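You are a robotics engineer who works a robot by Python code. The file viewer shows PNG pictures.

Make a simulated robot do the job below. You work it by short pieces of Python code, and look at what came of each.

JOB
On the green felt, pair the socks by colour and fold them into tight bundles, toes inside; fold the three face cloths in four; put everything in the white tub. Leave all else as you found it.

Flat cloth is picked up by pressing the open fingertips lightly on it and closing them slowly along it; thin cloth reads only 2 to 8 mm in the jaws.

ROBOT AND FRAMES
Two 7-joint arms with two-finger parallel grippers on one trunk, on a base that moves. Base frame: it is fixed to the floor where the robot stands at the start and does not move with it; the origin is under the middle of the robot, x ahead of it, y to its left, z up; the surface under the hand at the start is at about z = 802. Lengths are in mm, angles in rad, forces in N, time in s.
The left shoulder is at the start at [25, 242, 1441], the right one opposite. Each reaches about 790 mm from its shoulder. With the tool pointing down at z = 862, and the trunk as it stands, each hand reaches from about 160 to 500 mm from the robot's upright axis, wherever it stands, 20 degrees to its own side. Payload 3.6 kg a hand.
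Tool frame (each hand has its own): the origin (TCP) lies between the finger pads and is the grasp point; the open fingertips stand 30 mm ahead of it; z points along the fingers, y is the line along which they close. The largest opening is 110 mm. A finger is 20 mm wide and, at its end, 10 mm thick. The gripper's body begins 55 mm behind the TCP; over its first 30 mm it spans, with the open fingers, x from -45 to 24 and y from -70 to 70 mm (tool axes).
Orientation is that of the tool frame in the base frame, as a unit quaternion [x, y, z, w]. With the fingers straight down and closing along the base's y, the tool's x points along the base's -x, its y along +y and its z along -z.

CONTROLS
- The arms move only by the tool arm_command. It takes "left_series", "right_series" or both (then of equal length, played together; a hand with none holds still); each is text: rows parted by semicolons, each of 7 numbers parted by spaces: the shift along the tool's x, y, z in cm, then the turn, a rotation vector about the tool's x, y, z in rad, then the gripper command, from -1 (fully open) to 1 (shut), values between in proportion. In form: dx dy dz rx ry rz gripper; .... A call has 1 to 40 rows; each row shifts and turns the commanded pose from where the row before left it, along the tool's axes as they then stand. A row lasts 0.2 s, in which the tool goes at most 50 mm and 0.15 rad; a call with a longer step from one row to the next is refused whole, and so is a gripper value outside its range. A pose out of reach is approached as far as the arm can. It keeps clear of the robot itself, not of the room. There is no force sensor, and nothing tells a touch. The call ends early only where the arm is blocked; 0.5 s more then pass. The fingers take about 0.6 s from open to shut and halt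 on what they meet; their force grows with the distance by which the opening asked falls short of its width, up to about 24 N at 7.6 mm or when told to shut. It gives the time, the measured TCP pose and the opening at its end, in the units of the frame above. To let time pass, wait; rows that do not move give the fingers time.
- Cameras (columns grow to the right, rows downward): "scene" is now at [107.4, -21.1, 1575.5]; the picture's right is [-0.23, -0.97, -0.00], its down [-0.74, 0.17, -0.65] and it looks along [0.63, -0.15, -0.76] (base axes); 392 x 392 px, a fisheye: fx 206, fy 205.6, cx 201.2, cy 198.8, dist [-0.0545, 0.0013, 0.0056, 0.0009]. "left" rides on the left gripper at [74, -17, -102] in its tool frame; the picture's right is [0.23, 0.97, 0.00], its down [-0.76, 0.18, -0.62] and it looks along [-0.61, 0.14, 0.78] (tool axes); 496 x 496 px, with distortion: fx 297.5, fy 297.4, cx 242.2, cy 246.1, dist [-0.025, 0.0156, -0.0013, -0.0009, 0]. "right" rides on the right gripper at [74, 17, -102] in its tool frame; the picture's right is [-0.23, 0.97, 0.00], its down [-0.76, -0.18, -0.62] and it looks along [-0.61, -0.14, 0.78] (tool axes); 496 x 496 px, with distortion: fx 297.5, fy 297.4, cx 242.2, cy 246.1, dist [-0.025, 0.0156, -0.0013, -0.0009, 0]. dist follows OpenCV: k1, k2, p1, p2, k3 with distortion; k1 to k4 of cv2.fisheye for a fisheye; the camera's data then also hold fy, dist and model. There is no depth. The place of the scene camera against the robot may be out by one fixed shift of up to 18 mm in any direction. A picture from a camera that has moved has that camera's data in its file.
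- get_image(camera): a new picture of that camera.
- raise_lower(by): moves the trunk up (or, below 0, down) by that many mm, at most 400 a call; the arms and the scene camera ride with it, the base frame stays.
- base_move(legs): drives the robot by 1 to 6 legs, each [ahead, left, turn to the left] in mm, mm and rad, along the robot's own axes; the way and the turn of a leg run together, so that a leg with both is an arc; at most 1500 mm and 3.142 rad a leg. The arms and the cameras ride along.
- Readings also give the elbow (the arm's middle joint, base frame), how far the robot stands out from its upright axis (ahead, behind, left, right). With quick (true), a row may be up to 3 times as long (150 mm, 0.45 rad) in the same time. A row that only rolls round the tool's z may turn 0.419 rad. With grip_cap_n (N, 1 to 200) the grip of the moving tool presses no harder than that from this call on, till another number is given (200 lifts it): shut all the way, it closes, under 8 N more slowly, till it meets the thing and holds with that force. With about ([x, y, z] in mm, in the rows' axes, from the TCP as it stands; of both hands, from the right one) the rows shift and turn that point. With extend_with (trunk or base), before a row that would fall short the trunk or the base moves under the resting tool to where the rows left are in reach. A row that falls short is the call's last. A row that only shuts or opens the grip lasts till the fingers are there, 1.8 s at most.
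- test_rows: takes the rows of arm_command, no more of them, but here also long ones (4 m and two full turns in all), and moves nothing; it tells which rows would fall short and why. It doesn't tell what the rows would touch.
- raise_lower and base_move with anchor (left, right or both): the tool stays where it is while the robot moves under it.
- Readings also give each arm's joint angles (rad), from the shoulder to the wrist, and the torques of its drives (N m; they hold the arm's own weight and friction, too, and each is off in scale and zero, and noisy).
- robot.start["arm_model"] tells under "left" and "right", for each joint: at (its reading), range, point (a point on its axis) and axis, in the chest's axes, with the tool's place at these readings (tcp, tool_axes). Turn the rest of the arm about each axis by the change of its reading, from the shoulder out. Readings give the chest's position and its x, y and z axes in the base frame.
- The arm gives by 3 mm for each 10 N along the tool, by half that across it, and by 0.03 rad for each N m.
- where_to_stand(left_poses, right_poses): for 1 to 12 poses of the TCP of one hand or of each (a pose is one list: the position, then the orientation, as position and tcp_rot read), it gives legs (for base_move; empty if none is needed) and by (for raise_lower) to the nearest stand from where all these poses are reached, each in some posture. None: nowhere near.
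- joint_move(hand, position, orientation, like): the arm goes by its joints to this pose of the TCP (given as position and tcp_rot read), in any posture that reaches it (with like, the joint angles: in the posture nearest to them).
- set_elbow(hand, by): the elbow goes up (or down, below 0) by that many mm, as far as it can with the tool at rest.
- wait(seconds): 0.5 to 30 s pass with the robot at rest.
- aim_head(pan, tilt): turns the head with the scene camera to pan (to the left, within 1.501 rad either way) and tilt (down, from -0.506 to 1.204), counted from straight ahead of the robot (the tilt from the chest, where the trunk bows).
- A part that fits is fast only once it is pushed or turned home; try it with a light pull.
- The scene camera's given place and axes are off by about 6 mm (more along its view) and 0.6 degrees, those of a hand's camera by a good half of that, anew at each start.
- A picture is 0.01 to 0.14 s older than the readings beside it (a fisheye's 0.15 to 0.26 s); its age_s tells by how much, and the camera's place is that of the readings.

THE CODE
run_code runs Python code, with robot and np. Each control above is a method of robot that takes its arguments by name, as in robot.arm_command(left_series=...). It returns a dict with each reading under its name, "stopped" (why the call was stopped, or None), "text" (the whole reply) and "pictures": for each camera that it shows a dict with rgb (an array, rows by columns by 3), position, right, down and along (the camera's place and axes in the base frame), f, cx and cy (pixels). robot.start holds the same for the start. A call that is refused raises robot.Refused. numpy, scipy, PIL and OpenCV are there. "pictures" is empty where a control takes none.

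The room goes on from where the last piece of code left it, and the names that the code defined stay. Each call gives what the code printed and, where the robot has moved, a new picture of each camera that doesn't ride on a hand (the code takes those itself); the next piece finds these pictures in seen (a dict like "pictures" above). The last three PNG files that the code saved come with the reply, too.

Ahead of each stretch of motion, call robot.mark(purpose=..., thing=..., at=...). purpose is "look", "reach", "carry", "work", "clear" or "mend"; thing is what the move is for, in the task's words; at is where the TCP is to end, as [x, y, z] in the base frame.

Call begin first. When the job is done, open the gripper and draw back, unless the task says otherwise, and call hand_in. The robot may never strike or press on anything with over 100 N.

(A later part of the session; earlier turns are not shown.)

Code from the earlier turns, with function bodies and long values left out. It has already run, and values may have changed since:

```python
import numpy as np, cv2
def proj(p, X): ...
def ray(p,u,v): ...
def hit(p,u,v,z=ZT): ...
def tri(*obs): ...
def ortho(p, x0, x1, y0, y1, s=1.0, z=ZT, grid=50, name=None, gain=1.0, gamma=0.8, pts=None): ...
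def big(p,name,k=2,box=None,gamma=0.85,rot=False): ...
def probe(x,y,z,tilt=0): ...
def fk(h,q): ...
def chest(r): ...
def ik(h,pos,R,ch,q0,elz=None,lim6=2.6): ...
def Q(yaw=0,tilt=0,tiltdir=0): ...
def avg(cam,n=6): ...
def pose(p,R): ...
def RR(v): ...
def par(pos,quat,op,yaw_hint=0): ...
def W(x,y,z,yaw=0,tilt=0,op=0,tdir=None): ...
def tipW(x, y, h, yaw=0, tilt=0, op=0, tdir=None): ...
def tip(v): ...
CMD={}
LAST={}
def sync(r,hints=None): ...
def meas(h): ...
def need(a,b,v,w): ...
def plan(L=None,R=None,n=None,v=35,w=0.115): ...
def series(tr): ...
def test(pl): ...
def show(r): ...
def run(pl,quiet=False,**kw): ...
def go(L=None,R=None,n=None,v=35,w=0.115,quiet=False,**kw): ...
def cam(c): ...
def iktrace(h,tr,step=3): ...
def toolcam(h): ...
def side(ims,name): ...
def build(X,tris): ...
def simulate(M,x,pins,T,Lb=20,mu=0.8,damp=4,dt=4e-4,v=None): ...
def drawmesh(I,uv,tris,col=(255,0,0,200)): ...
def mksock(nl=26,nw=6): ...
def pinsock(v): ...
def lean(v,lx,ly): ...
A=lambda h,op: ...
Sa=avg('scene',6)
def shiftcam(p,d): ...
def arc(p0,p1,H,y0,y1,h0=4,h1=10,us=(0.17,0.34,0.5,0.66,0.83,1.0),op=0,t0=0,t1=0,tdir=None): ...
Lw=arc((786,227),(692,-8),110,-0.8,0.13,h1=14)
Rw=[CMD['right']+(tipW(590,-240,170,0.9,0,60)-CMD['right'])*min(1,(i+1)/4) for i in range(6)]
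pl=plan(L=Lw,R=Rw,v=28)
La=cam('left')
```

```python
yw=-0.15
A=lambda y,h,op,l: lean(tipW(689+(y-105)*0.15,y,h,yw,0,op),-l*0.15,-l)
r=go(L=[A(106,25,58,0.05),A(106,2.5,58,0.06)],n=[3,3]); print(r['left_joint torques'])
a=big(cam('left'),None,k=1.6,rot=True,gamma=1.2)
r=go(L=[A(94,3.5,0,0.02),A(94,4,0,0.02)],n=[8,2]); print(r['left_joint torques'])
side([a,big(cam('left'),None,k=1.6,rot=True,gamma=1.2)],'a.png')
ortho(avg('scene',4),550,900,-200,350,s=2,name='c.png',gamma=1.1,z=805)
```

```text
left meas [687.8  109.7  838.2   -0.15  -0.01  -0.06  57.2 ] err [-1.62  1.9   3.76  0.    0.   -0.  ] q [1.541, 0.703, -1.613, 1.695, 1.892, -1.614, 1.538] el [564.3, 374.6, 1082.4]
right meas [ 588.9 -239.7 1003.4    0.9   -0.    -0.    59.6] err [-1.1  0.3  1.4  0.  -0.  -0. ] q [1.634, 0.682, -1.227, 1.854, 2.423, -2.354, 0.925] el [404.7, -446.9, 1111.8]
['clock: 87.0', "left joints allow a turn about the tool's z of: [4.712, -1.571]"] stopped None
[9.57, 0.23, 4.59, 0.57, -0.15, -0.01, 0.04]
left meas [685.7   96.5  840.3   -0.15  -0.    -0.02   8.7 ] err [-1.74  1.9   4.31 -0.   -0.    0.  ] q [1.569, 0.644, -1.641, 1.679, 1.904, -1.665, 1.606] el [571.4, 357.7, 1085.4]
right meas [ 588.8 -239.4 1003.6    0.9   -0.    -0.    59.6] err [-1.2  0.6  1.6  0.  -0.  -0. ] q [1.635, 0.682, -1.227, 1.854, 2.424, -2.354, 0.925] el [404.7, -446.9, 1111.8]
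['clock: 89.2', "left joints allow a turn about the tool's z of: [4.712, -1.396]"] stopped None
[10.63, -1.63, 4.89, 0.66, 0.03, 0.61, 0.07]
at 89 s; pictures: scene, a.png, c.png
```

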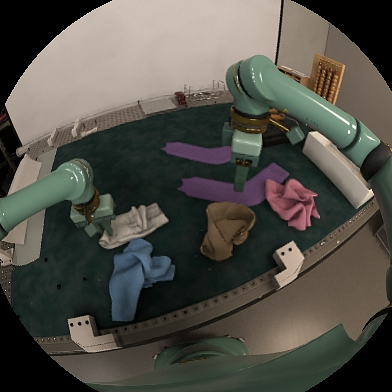

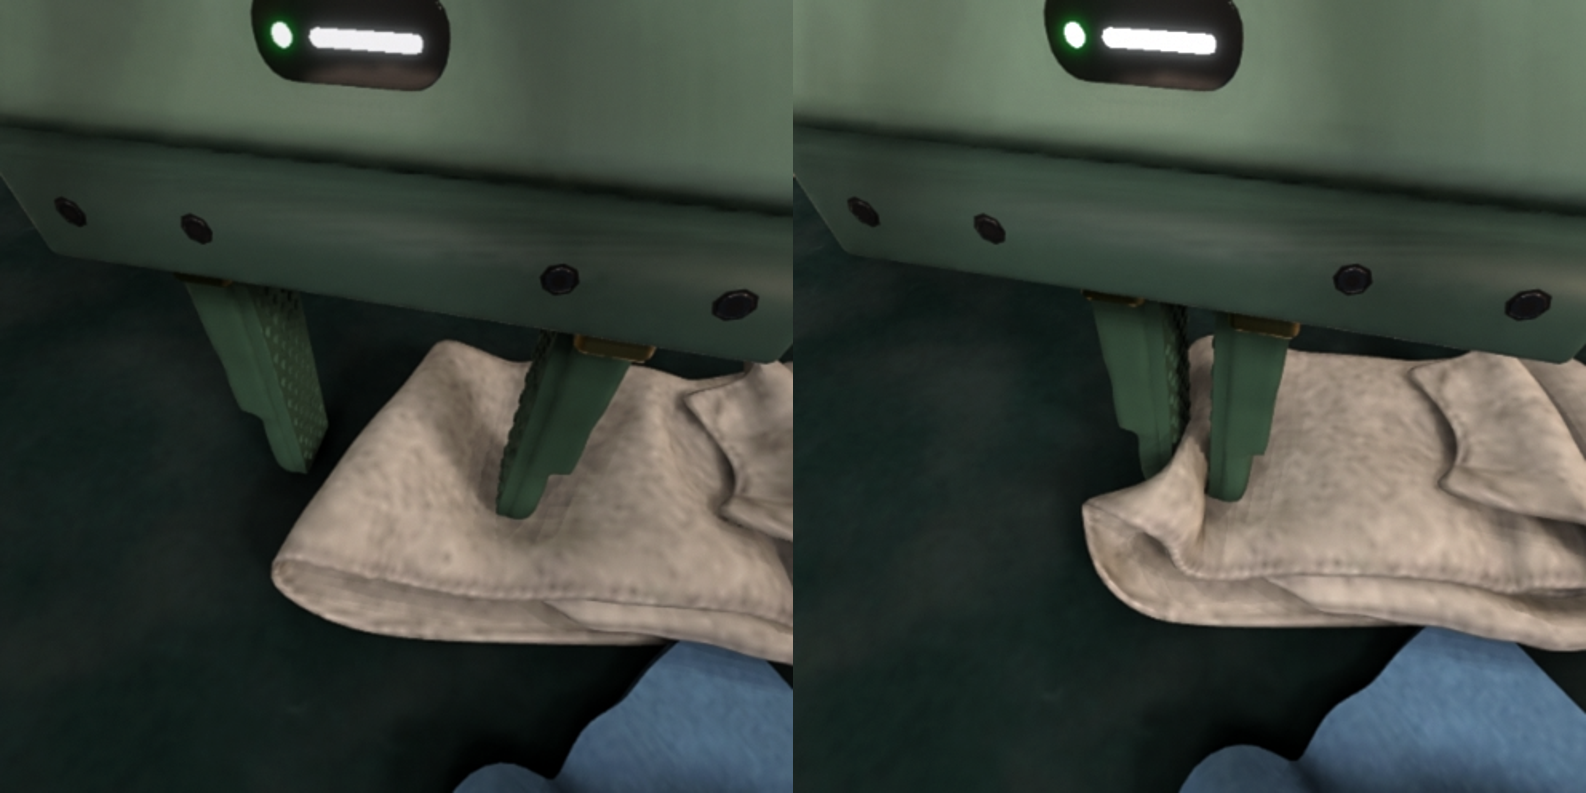

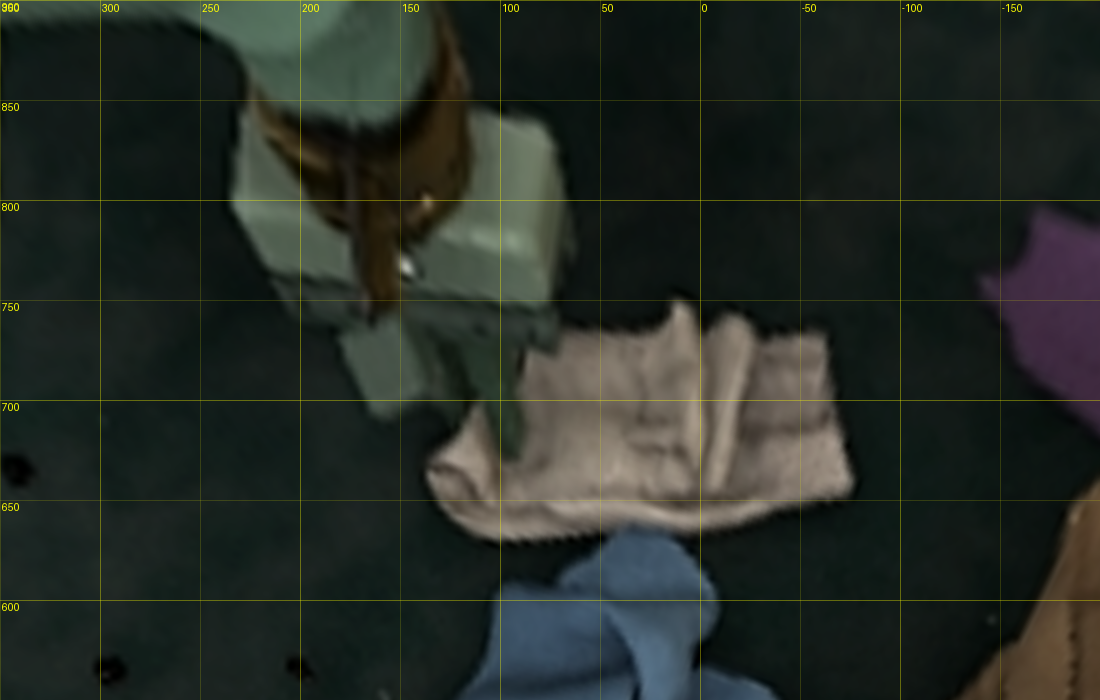

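```python
robot.mark(purpose="work",thing="white socks: fold over the toes into a bundle",at=[698,-42,858])
F=lambda x,y,h,yw,l,op=0: tipW(x,y,h,yw,l,op,tdir=yw+np.pi/2)
pl=plan(L=[F(688,84,45,-0.1,0.1),F(692,42,74,0,0.3),F(696,0,62,0.08,0.48),F(698,-26,32,0.1,0.6)],v=25); test(pl); r=run(pl)
side([big(cam('left'),None,k=1.6,rot=True,gamma=1.2),big(cam('scene'),None,k=6,box=(80,150,212,282),gamma=1.2)],'a.png')
```

```text
9 rows: every row is in reach
left meas [699.9  -42.   857.9    0.1   -0.06   0.6    8.4 ] err [ 0.21  0.85 -0.86  0.   -0.    0.  ] q [1.632, -0.337, -2.009, 0.466, 2.438, -2.299, 1.934] el [535.2, 69.7, 1086.1]
right meas [ 590.7 -239.  1002.4    0.9   -0.    -0.    59.6] err [ 0.7  1.   0.4  0.  -0.  -0. ] q [1.635, 0.682, -1.227, 1.854, 2.424, -2.354, 0.925] el [404.7, -446.9, 1111.8]
['clock: 92.4', "left joints allow a turn about the tool's z of: [5.061, -1.222]"] stopped None
at 92 s; pictures: scene, a.png
```

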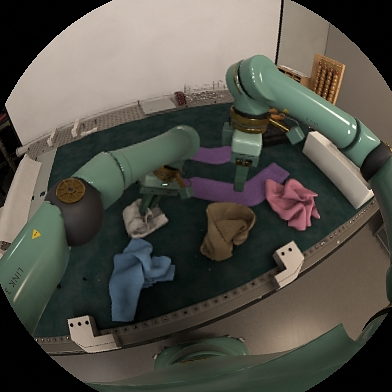

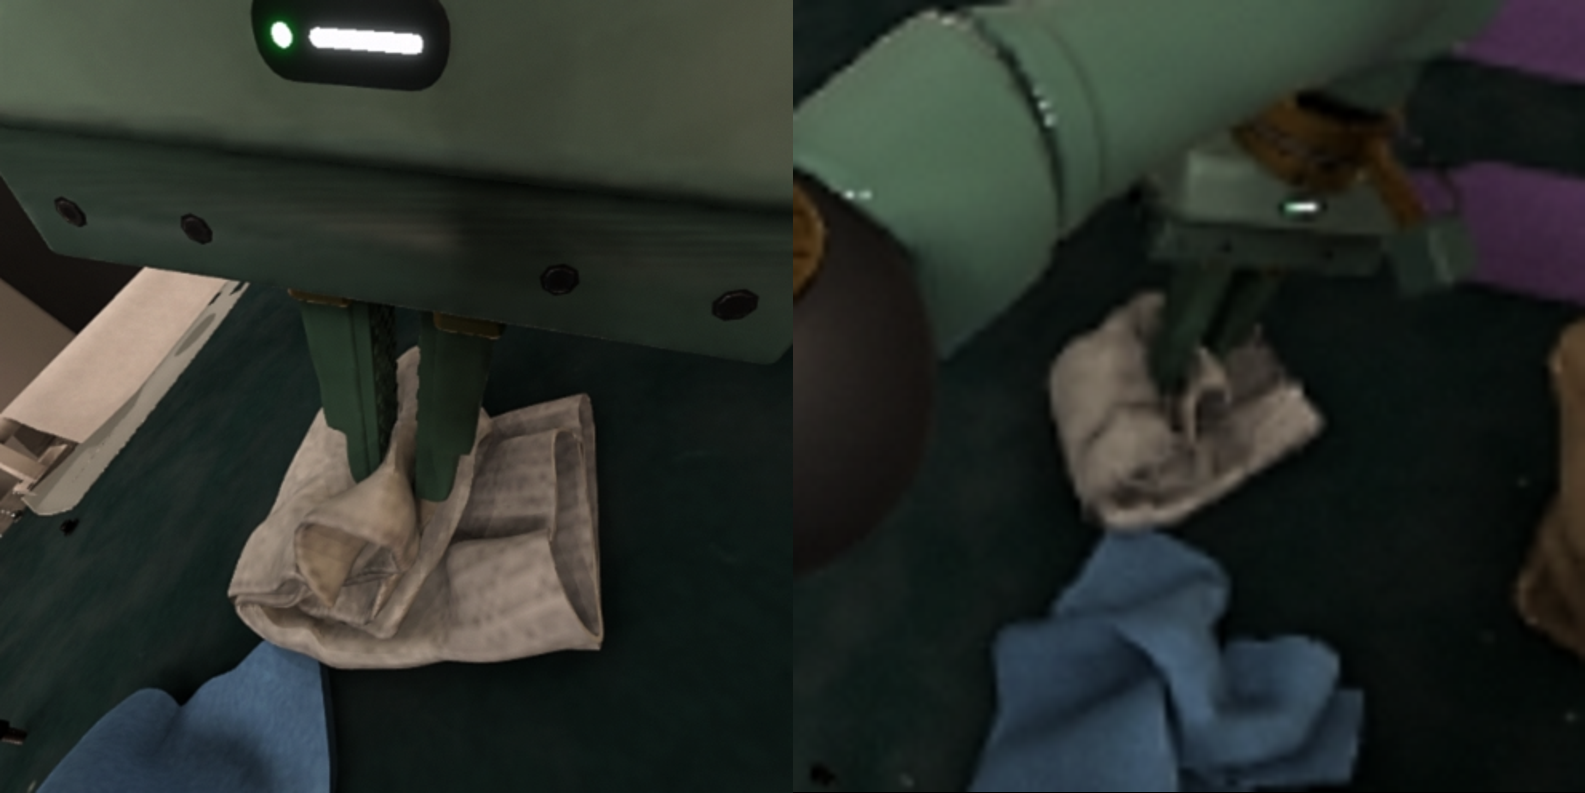

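```python
pl=plan(L=[F(699,-42,30,0.1,0.5),F(699,-52,22,0.1,0.44)],n=[2,2]); test(pl); r=run(pl)
side([big(cam('left'),None,k=1.6,rot=True,gamma=1.2),big(cam('scene'),None,k=6,box=(80,150,212,282),gamma=1.2)],'a.png')
```

```text
4 rows: every row is in reach
left meas [699.   -63.2  850.1    0.1   -0.04   0.45   8.8 ] err [-1.28  1.51 -1.04 -0.    0.    0.01] q [1.656, -0.276, -1.948, 0.592, 2.349, -2.107, 1.887] el [546.2, 82.4, 1098.3]
right meas [ 590.7 -238.8 1002.4    0.9   -0.    -0.    59.6] err [ 0.7  1.2  0.4  0.  -0.  -0. ] q [1.635, 0.682, -1.227, 1.854, 2.424, -2.354, 0.925] el [404.7, -446.9, 1111.8]
['clock: 93.6', "left joints allow a turn about the tool's z of: [5.061, -1.222]"] stopped None
at 94 s; pictures: scene, a.png
```

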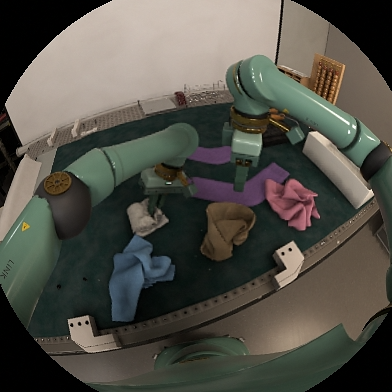

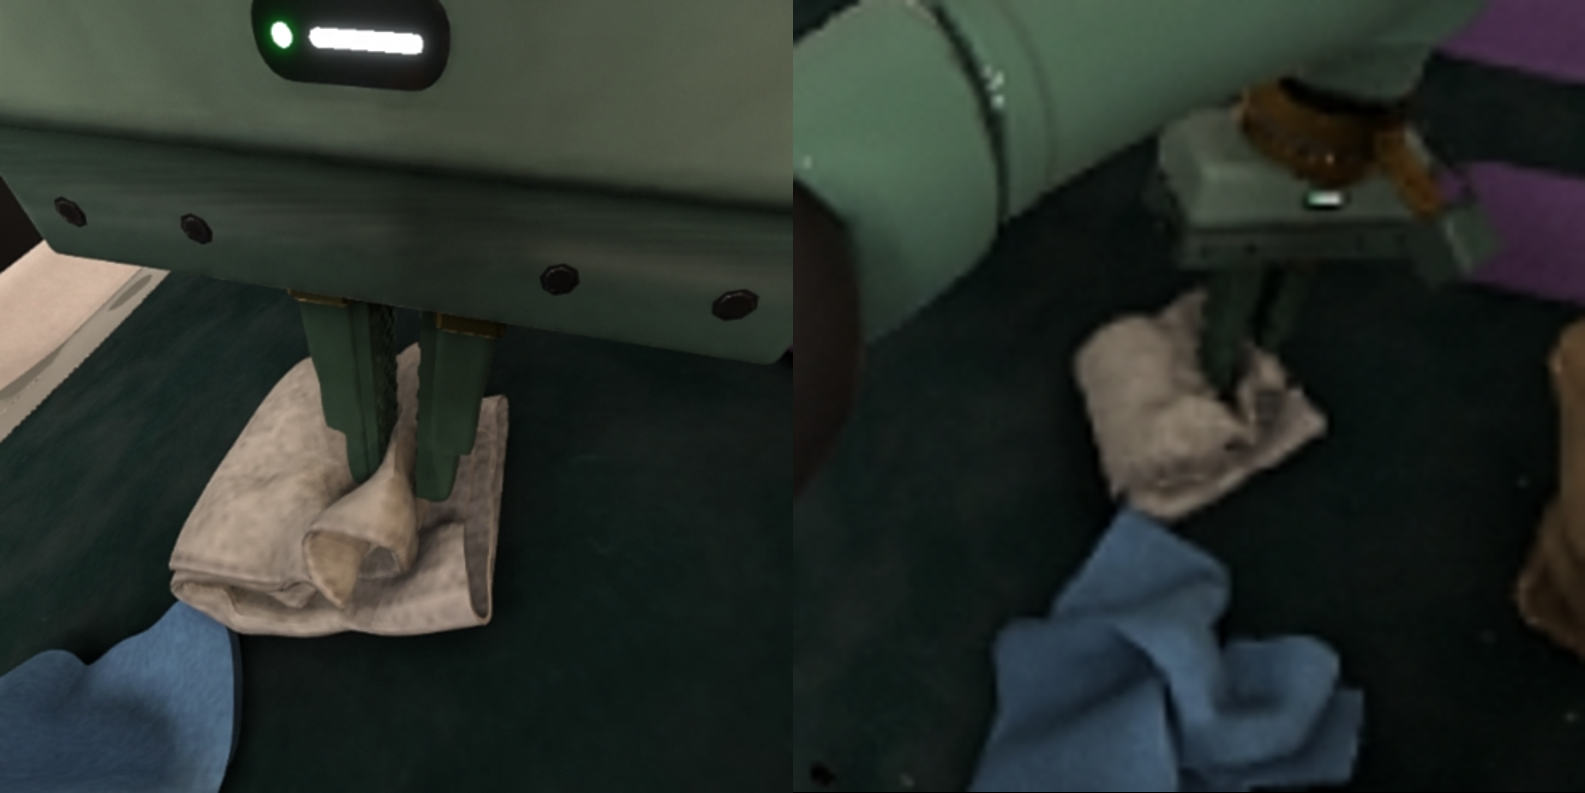

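```python
robot.mark(purpose="clear",thing="white sock bundle",at=[650,-30,985])
pl=plan(L=[F(700,-64,19,0.1,0.42,36),F(700,-76,55,0.08,0.33,40),F(650,-30,155,-0.1,0.0,50)],n=[3,2,None]); test(pl); r=run(pl)
La=cam('left')
big(La,'a.png',k=2,rot=True,gamma=1.2); ortho(La,420,820,-300,200,s=2.2,name='b.png',gamma=1.0,z=812)
big(avg('scene',4),'c.png',k=3)
```

```text
9 rows: every row is in reach
left meas [650.4  -27.5  986.2   -0.11  -0.     0.    49.5 ] err [ 0.4   2.5  -0.8  -0.01 -0.    0.  ] q [1.937, 0.311, -1.677, 1.592, 2.318, -1.834, 1.943] el [591.1, 258.7, 1188.1]
right meas [ 590.7 -238.5 1002.5    0.9   -0.    -0.    59.6] err [ 0.7  1.5  0.5  0.  -0.  -0. ] q [1.635, 0.682, -1.227, 1.854, 2.424, -2.354, 0.925] el [404.7, -446.9, 1111.8]
['clock: 96.2', "left joints allow a turn about the tool's z of: [5.585, -1.745]"] stopped None
at 96 s; pictures: scene, a.png, b.png, c.png
```

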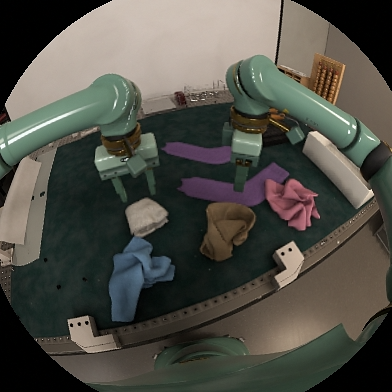

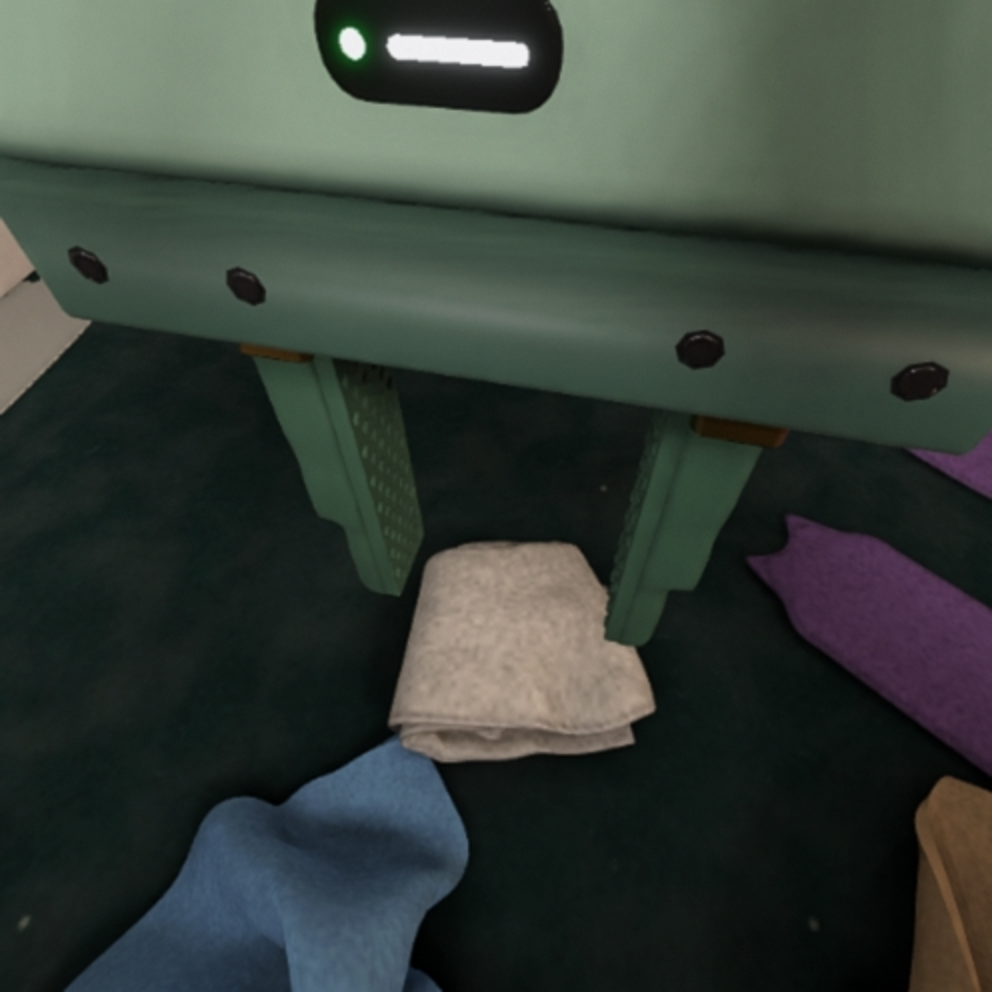

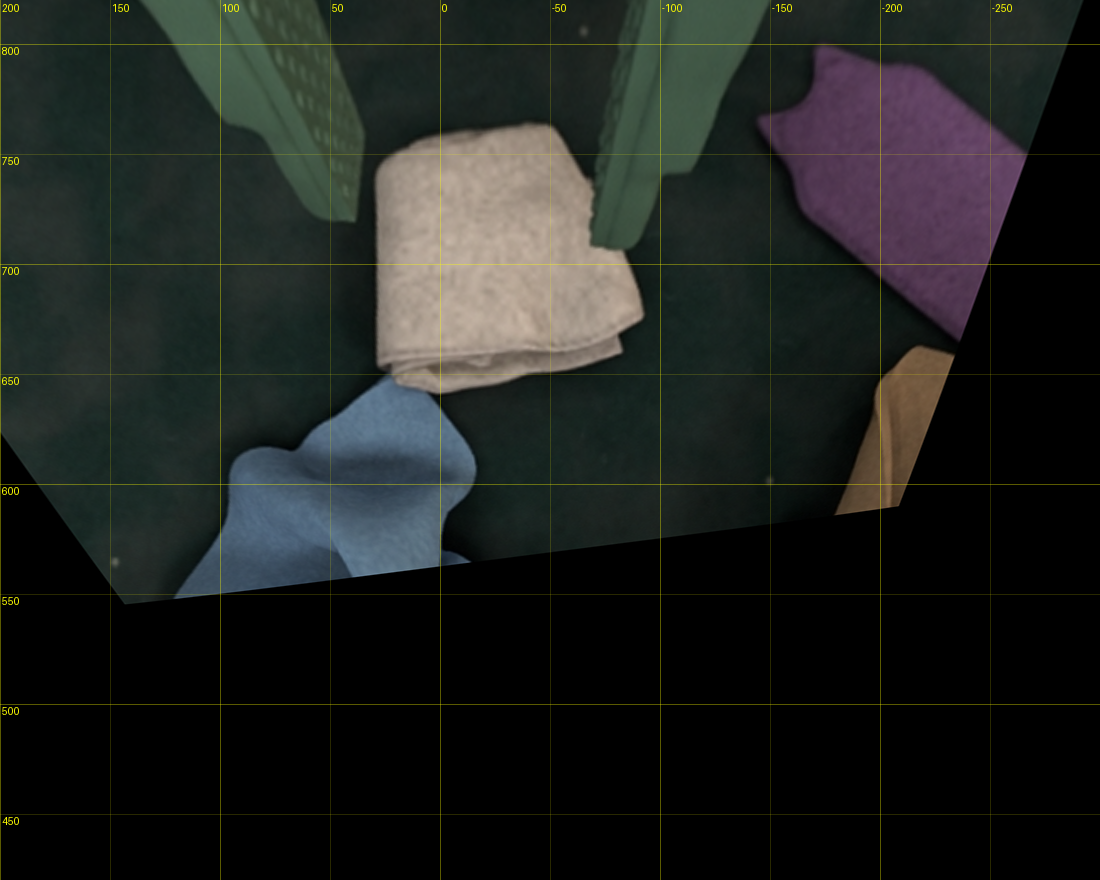

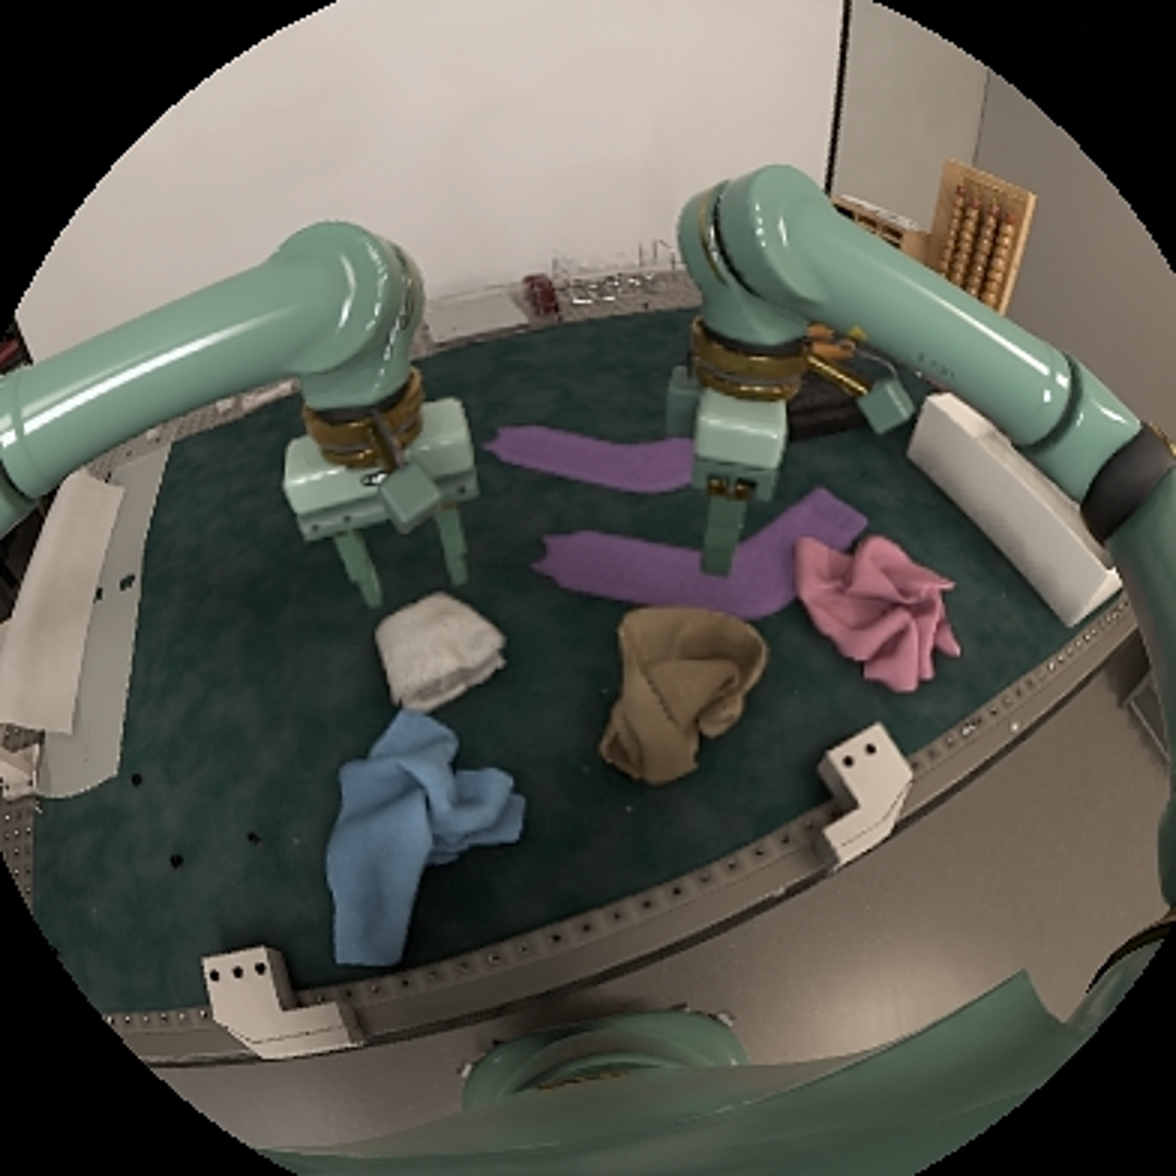

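```python
def endpose(legs):
    x,y,th=LAST['robot x, y, heading']
    for a,l,t in legs:
        if abs(t)>1e-6: dx=(np.sin(t)*a-(1-np.cos(t))*l)/t; dy=((1-np.cos(t))*a+np.sin(t)*l)/t
        else: dx,dy=a,l
        x+=np.cos(th)*dx-np.sin(th)*dy; y+=np.sin(th)*dx+np.cos(th)*dy; th+=t
    return np.array([x,y,th])
def wts(L=None,R=None):
    kw={}
    if L is not None: kw['left_poses']=[pose(v[:3],RR(v)) for v in L]
    if R is not None: kw['right_poses']=[pose(v[:3],RR(v)) for v in R]
    r=robot.where_to_stand(**kw)
    return r['legs'],r['by'],None if r['legs'] is None else endpose(r['legs'])
for t in [0.5,0.62]:
  for (lx,ly) in [(920,-270),(950,-245),(975,-225),(1000,-200)]:
    print(t,lx,wts([tipW(lx,ly,0,0,t)],[tipW(890,-500,0,0,t)]))
for x in [800,830,860,890,920]:
    print(x,wts([tipW(x,-100,0)],[tipW(x,-584,0)]))
```

```text
0.5 920 ([[150.0, -525.0, 0.0], [0.0, 0.0, 0.262]], 0.0, array([ 193.44, -511.5 ,    0.07]))
0.5 950 (None, None, None)
0.5 975 (None, None, None)
0.5 1000 (None, None, None)
0.62 920 ([[75.0, -450.0, 0.0], [0.0, 0.0, 0.262]], -100.0, array([ 134.57, -423.28,    0.07]))
0.62 950 (None, None, None)
0.62 975 (None, None, None)
0.62 1000 (None, None, None)
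800 ([[75.0, -450.0, 0.0], [0.0, 0.0, 0.262]], -100.0, array([ 134.57, -423.28,    0.07]))
830 (None, None, None)
860 (None, None, None)
890 (None, None, None)
920 (None, None, None)
at 96 s; pictures: scene
```

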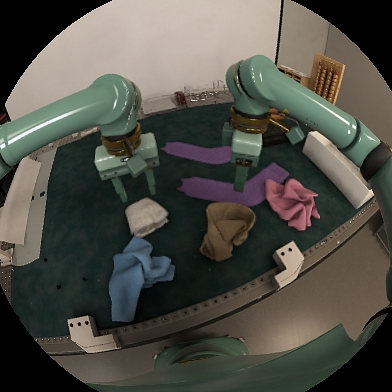

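```python
def legto(x,y,th):
    x0,y0,t0=LAST['robot x, y, heading']; t=th-t0; c_,s_=np.cos(t0+t/2),np.sin(t0+t/2)
    k=1 if abs(t)<1e-6 else (t/2)/np.sin(t/2)
    return [float(k*(c_*(x-x0)+s_*(y-y0))),float(k*(-s_*(x-x0)+c_*(y-y0))),float(t)]
def drive(x,y,th,**kw):
    t0=LAST['robot x, y, heading'][2]
    r=robot.base_move(legs=[legto(x,y,th)],**kw); sync(r); print(r['robot x, y, heading']); show(r); return r
lg=legto(176,-400,-0.13); print(lg,endpose([lg]))
robot.mark(purpose="reach",thing="near purple sock",at=[680,-426,987])
r=drive(176,-400,-0.13)
La=cam('left'); Ra=cam('right'); Sa=avg('scene',4)
ortho(La,500,1000,-720,-100,s=1.7,name='a.png',z=805); ortho(Sa,400,1100,-1000,50,s=1.2,name='b.png',z=805)
big(Ra,'c.png',k=2,rot=True)
```

```text
[96.99106090832568, -422.62981429984427, 0.067] [ 176.   -400.     -0.13]
[170.0, -402.9, -0.138]
left meas [ 675.6  -430.3   985.7    -0.04   -0.01    0.     49.5 ] err [0. 0. 0. 0. 0. 0.] q [1.937, 0.309, -1.677, 1.59, 2.318, -1.834, 1.943] el [599.1, -151.8, 1185.8]
right meas [ 628.5  -644.8  1001.7     0.96   -0.     -0.     59.6 ] err [0. 0. 0. 0. 0. 0.] q [1.635, 0.682, -1.227, 1.854, 2.424, -2.354, 0.925] el [454.7, -864.1, 1114.7]
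['clock: 99.1'] stopped None
at 99 s; pictures: scene, a.png, b.png, c.png
```

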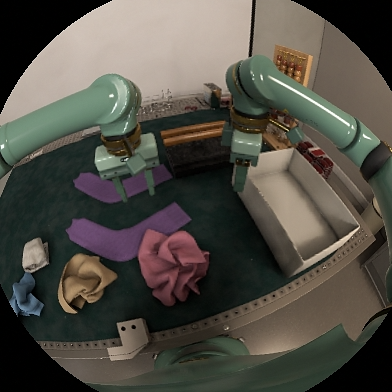

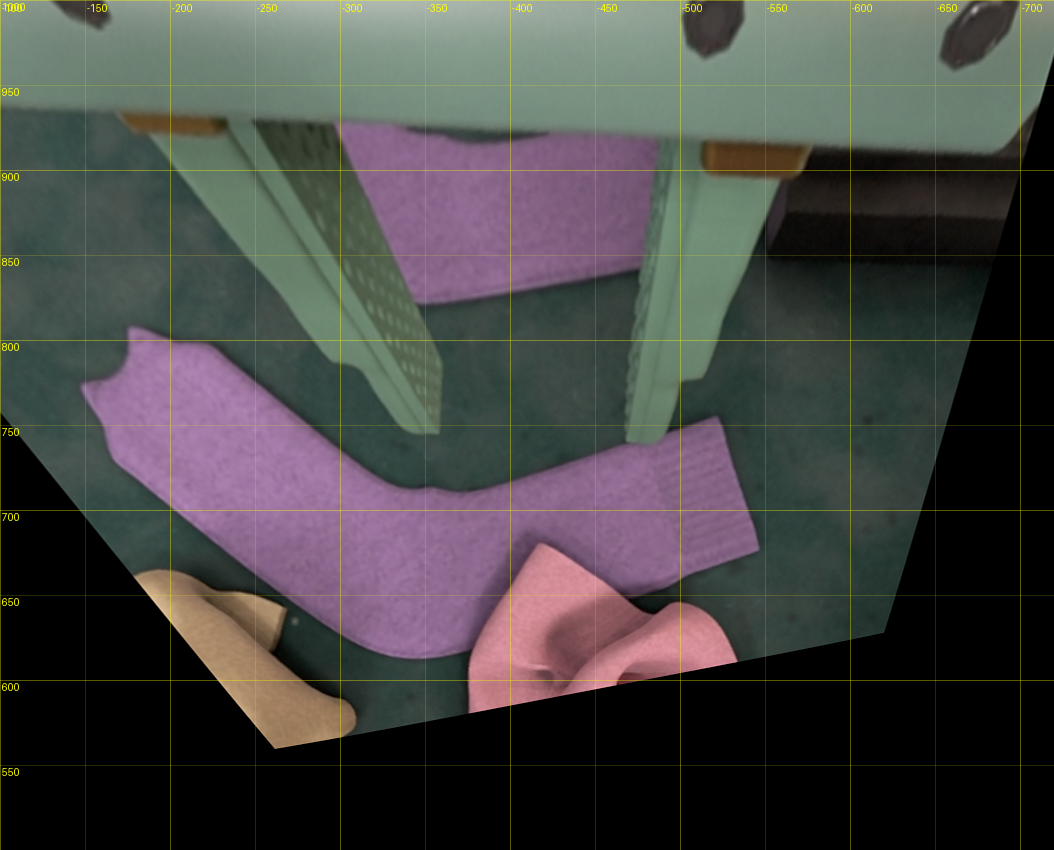

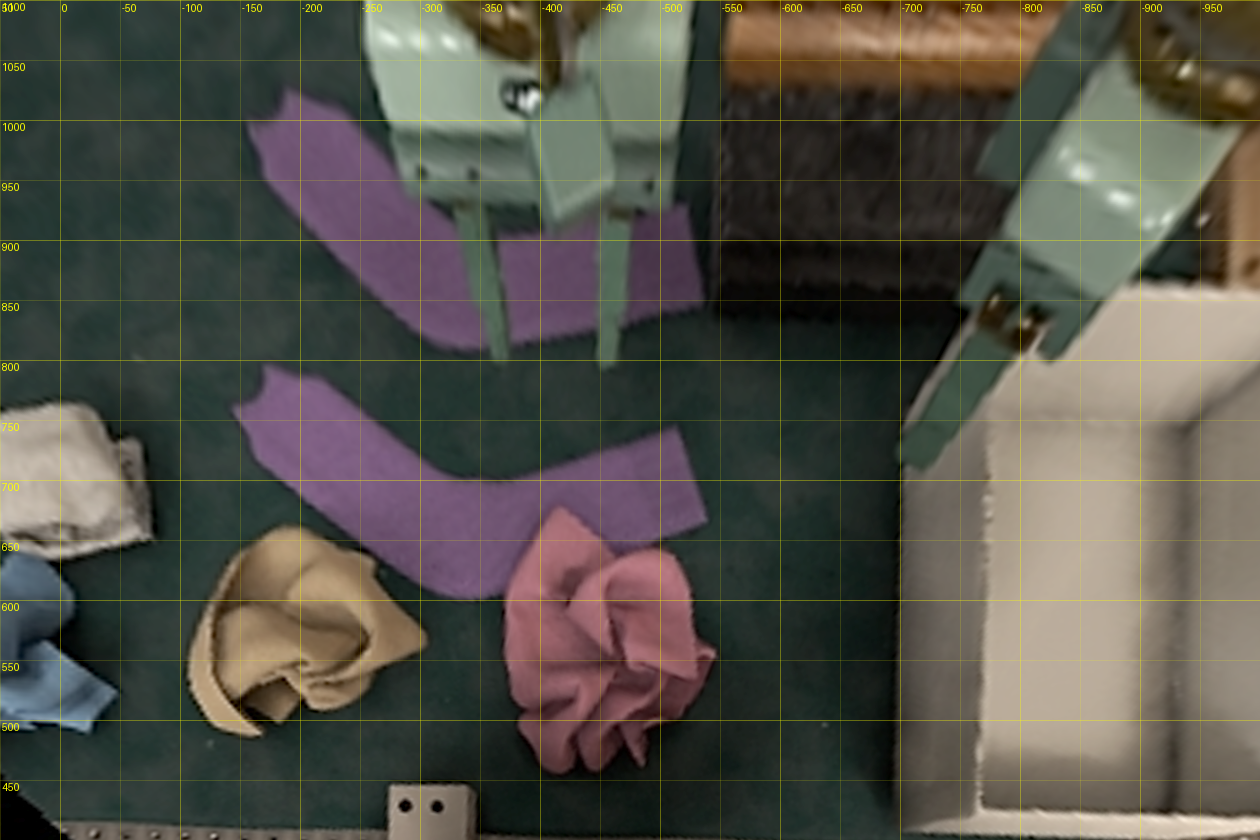

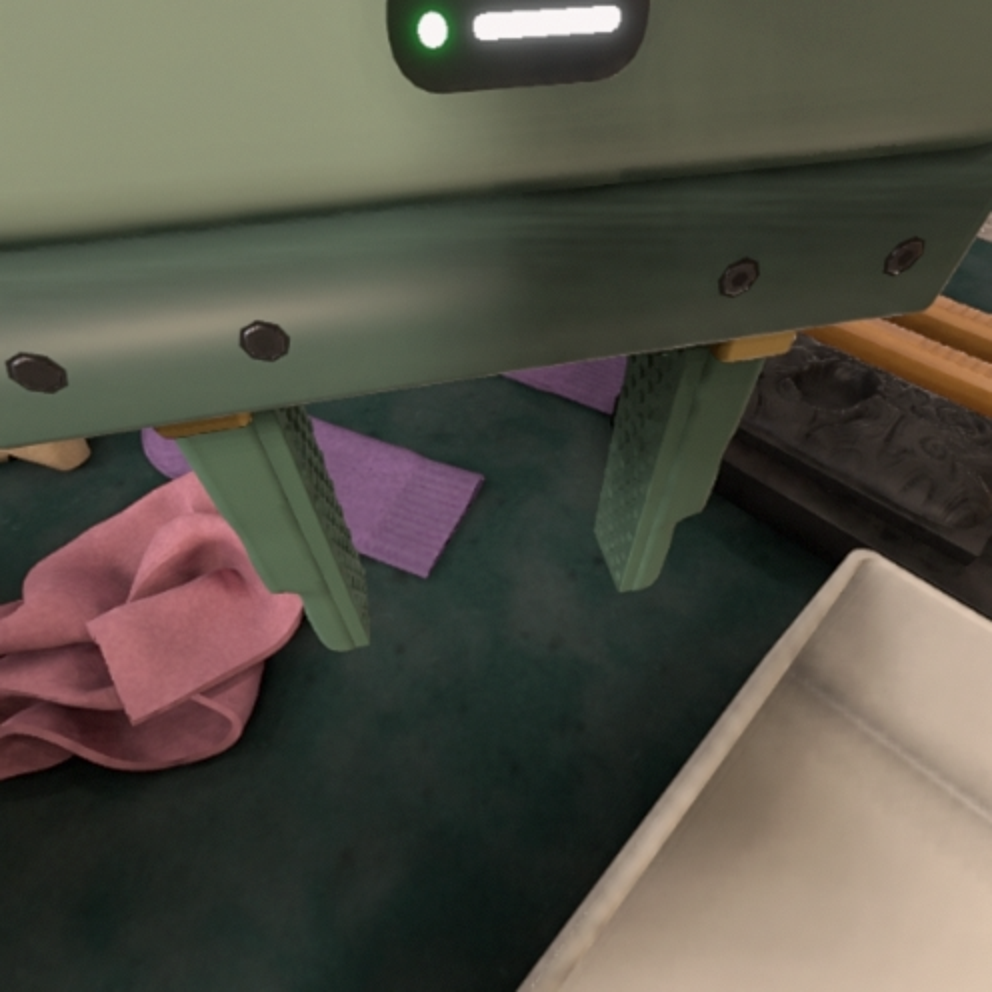

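```python
gL=(757,-203); gL2=(748,-216); gR=(704,-498); gR2=(699,-483); eL=(975,-228); eR=(893,-482)
yL,yR=-0.5,0.3; t0=0.3
def carry(us,hs):
    L=[];R=[]
    for u,h in zip(us,hs):
        pL=np.array(gL2)+(np.array(eL)-gL2)*u; pR=np.array(gR2)+(np.array(eR)-gR2)*u
        L.append(tipW(*pL,h,yL-0.12*u,t0+0.3*u,0,tdir=yL+0.38*u)); R.append(tipW(*pR,h,yR-0.17*u,t0+0.25*u,0,tdir=yR-0.05*u))
    return L,R
cL,cR=carry([0.14,0.33,0.54,0.78,1.0],[45,115,122,68,8])
aL=[tipW(725,-260,100,-0.35,0.2,42),tipW(*gL,12,yL,t0,40)]; aR=[tipW(680,-540,105,0.5,0.2,45),tipW(*gR,12,yR,t0,40)]
pl=plan(L=aL+cL,R=aR+cR); test(pl); iktrace('left',pl['left'],40); iktrace('right',pl['right'],40)
```

```text
23 rows: every row is in reach
0 [ 675.6  -430.3   985.7    -0.04] [ 1.94  0.31 -1.68  1.59  2.32 -1.84  1.94] err 0.0 el [ 601. -152. 1187.]
23 [ 958.18 -225.97  839.72   -0.62] [ 1.47  0.44 -1.46  0.77  1.38 -0.96  0.24] err 0.0 el [ 588. -110. 1057.]
0 [ 628.5  -644.8  1001.7     0.96] [ 1.63  0.68 -1.23  1.86  2.42 -2.35  0.93] err 0.0 el [ 458. -865. 1113.]
23 [ 877.81 -485.88  840.77    0.13] [ 1.4  -0.11 -1.19  0.61  1.16 -1.14  0.77] err 0.0 el [ 522. -634. 1038.]
at 99 s; pictures: scene
```

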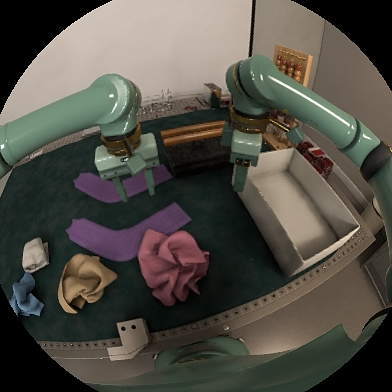

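```python
robot.mark(purpose="reach",thing="near purple sock",at=[750,-200,833])
r=go(L=aL+[tipW(*gL,-1.5,yL,t0,40)],R=aR+[tipW(*gR,-1.5,yR,t0,40)],n=[None,4,3])
a=[big(cam(h),None,k=1.3,rot=True) for h in ['left','right']]; side(a,'a.png')
r=go(L=[tipW(*gL2,-1.0,yL,t0,0),tipW(*gL2,-0.5,yL,t0,0)],R=[tipW(*gR2,-1.0,yR,t0,0),tipW(*gR2,-0.5,yR,t0,0)],n=[6,1])
a=[big(cam(h),None,k=1.3,rot=True) for h in ['left','right']]; side(a,'b.png')
```

```text
left meas [ 750.1  -198.8   835.7    -0.5     0.27   -0.15   38.4 ] err [ 0.88 -0.05  3.58  0.    0.   -0.  ] q [1.429, 0.983, -1.515, 1.77, 1.569, -1.318, 0.859] el [507.8, 40.7, 1077.4]
right meas [ 694.8  -499.9   835.2     0.3     0.3     0.09   40.9 ] err [-0.73  0.72  3.08 -0.    0.01  0.  ] q [1.222, 0.3, -1.257, 1.63, 1.412, -1.81, 1.33] el [478.9, -756.5, 989.7]
['clock: 102.1', "left joints allow a turn about the tool's z of: [3.84, -2.094]", "right joints allow a turn about the tool's z of: [1.745, -4.363]"] stopped None
left meas [ 739.9  -211.6   835.6    -0.5     0.27   -0.14    3.2 ] err [-0.32  0.15  2.48 -0.    0.    0.  ] q [1.429, 0.97, -1.522, 1.812, 1.55, -1.34, 0.918] el [514.0, 39.6, 1072.0]
right meas [ 690.6  -486.2   834.7     0.3     0.29    0.09    3.7 ] err [ 0.07 -0.58  1.58  0.    0.01  0.  ] q [1.227, 0.267, -1.271, 1.627, 1.412, -1.829, 1.365] el [481.0, -745.5, 989.3]
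['clock: 109.5', "left joints allow a turn about the tool's z of: [3.84, -2.094]", "right joints allow a turn about the tool's z of: [2.094, -4.363]"] stopped None
at 110 s; pictures: scene, a.png, b.png
```

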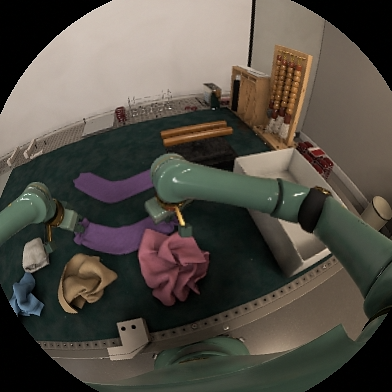

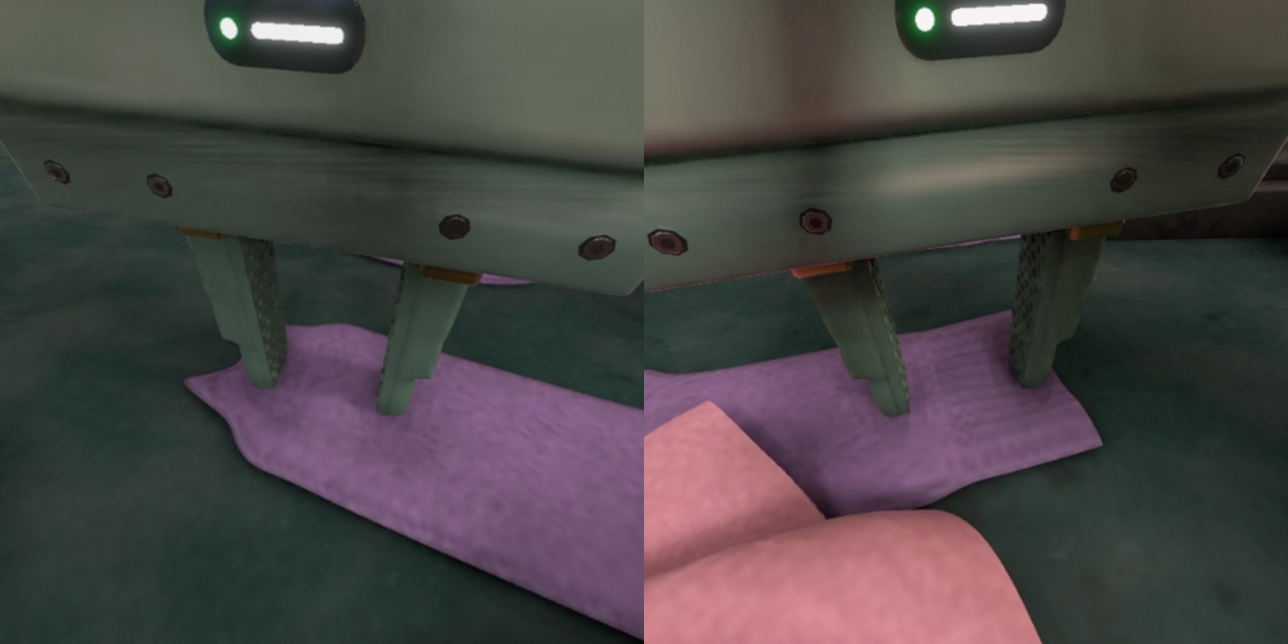

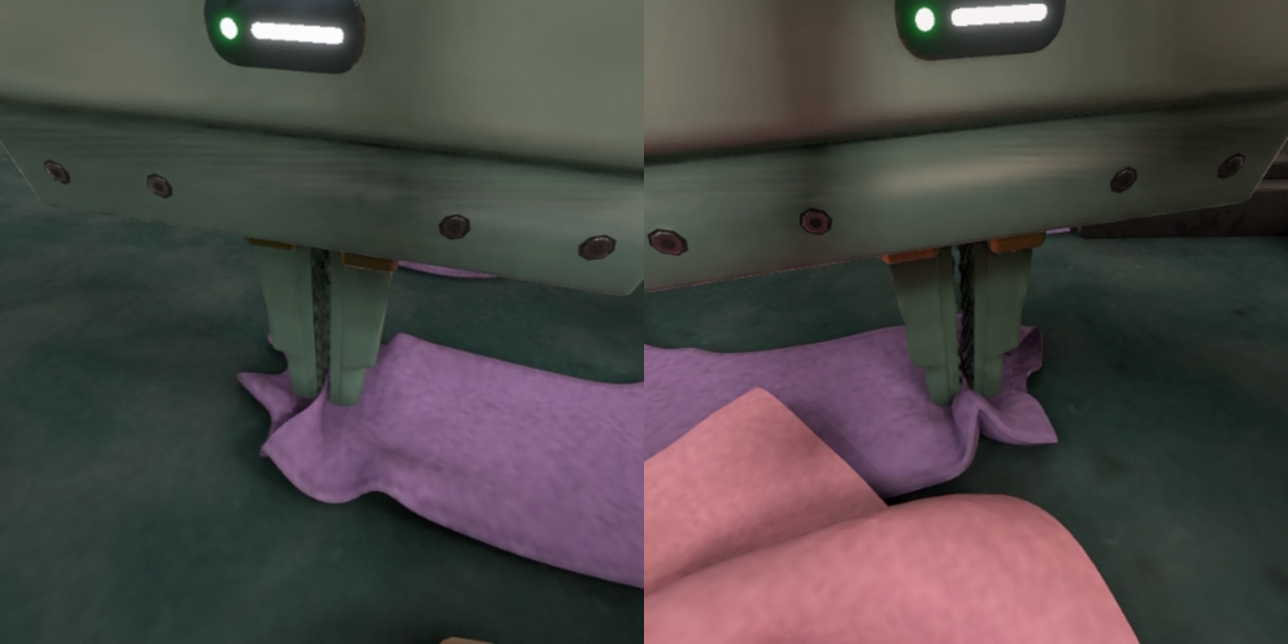

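```python
robot.mark(purpose="carry",thing="near purple sock onto its mate",at=[925,-355,841])
cL,cR=carry([0.14,0.28,0.42,0.56,0.7],[14,45,105,118,85])
r=go(L=cL,R=cR,v=28)
a=[big(cam(h),None,k=1.5,rot=True) for h in ['left','right']]; side(a,'a.png')
big(avg('scene',4),'b.png',k=4.5,box=(30,90,270,310))
```

```text
left meas [ 892.1  -220.9   917.1    -0.58    0.5    -0.11    3.2 ] err [-0.55  0.1  -0.67  0.    0.    0.  ] q [1.553, 0.707, -1.395, 1.302, 1.518, -1.323, 0.571] el [565.3, -32.5, 1088.5]
right meas [ 822.6  -485.    920.7     0.18    0.46    0.12    3.2 ] err [ 1.04  0.89  2.46  0.    0.   -0.  ] q [1.421, 0.077, -1.129, 1.145, 1.328, -1.639, 1.11] el [520.8, -692.2, 1043.4]
['clock: 112.3', "left joints allow a turn about the tool's z of: [3.491, -2.443]", "right joints allow a turn about the tool's z of: [1.92, -4.014]"] stopped None
at 113 s; pictures: scene, a.png, b.png
```

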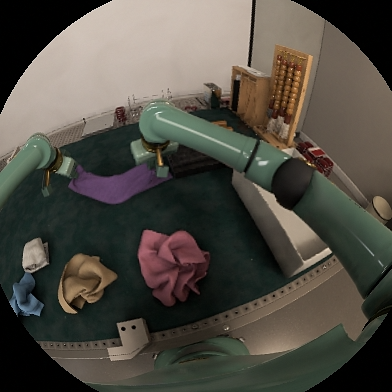

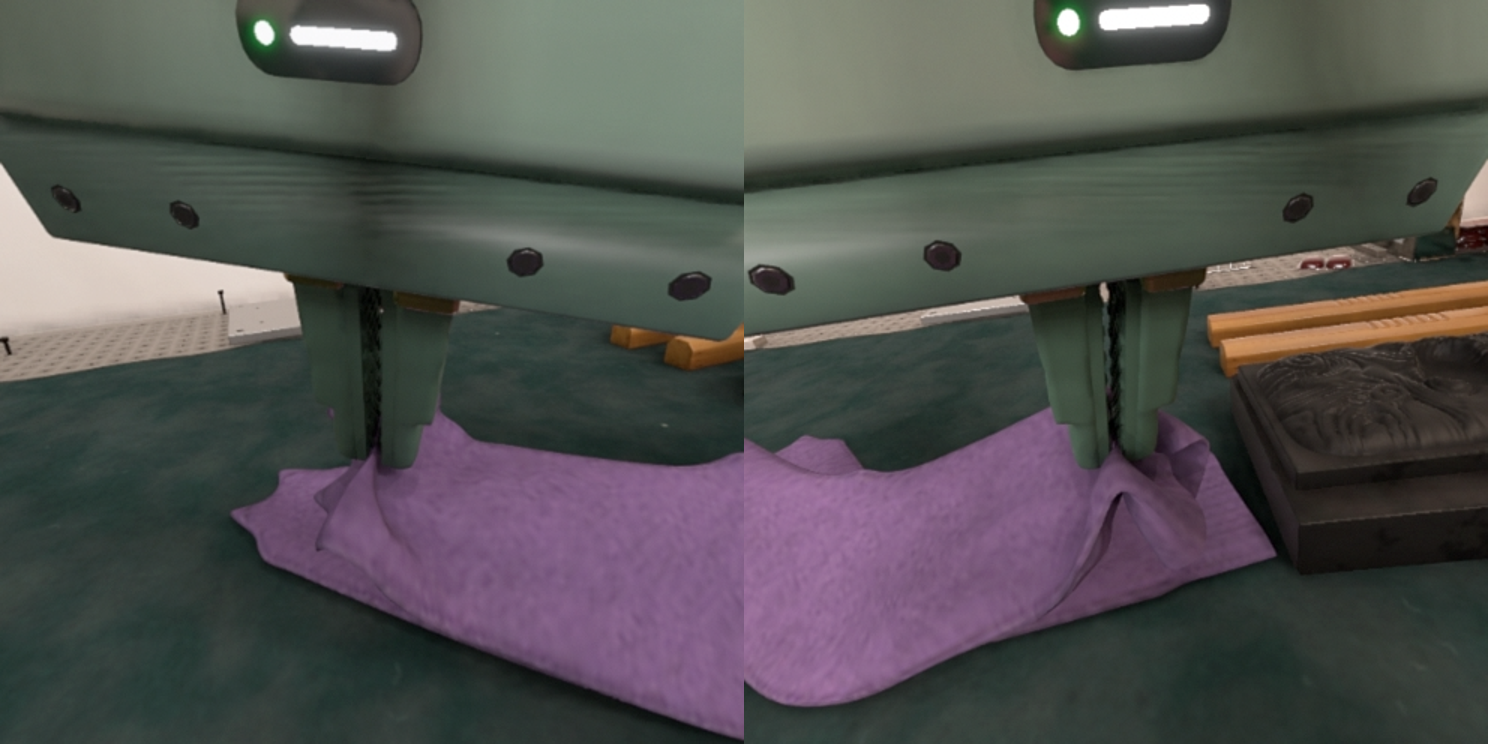

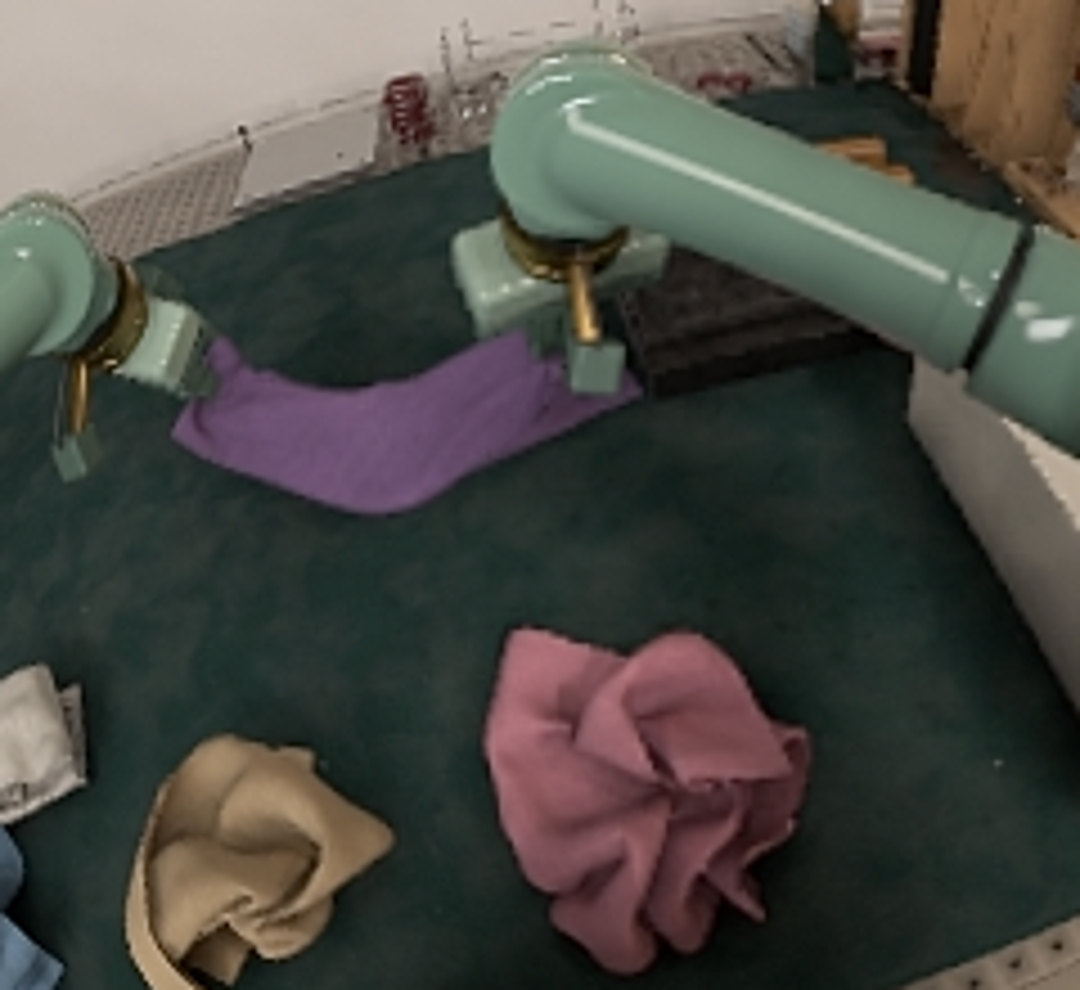

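```python
cL,cR=carry([0.87,1.0],[42,9])
r=go(L=cL,R=cR,v=22)
La=cam('left');Ra=cam('right')
side([big(La,None,k=1.5,rot=True),big(Ra,None,k=1.5,rot=True)],'a.png')
ortho(avg('scene',4),750,1100,-600,-100,s=2,name='b.png',z=805)
```

```text
left meas [ 957.8  -225.    842.8    -0.62    0.6    -0.07    3.1 ] err [-0.38  0.97  2.08 -0.    0.    0.  ] q [1.45, 0.443, -1.381, 0.791, 1.332, -0.998, 0.241] el [587.1, -108.3, 1054.0]
right meas [ 877.3  -486.4   842.6     0.14    0.53    0.14    3.2 ] err [-0.51 -0.52  0.83  0.01 -0.01  0.  ] q [1.386, -0.112, -1.136, 0.621, 1.127, -1.173, 0.764] el [519.1, -635.1, 1032.2]
['clock: 115.1', "left joints allow a turn about the tool's z of: [3.142, -2.793]", "right joints allow a turn about the tool's z of: [2.269, -3.84]"] stopped None
at 115 s; pictures: scene, a.png, b.png
```

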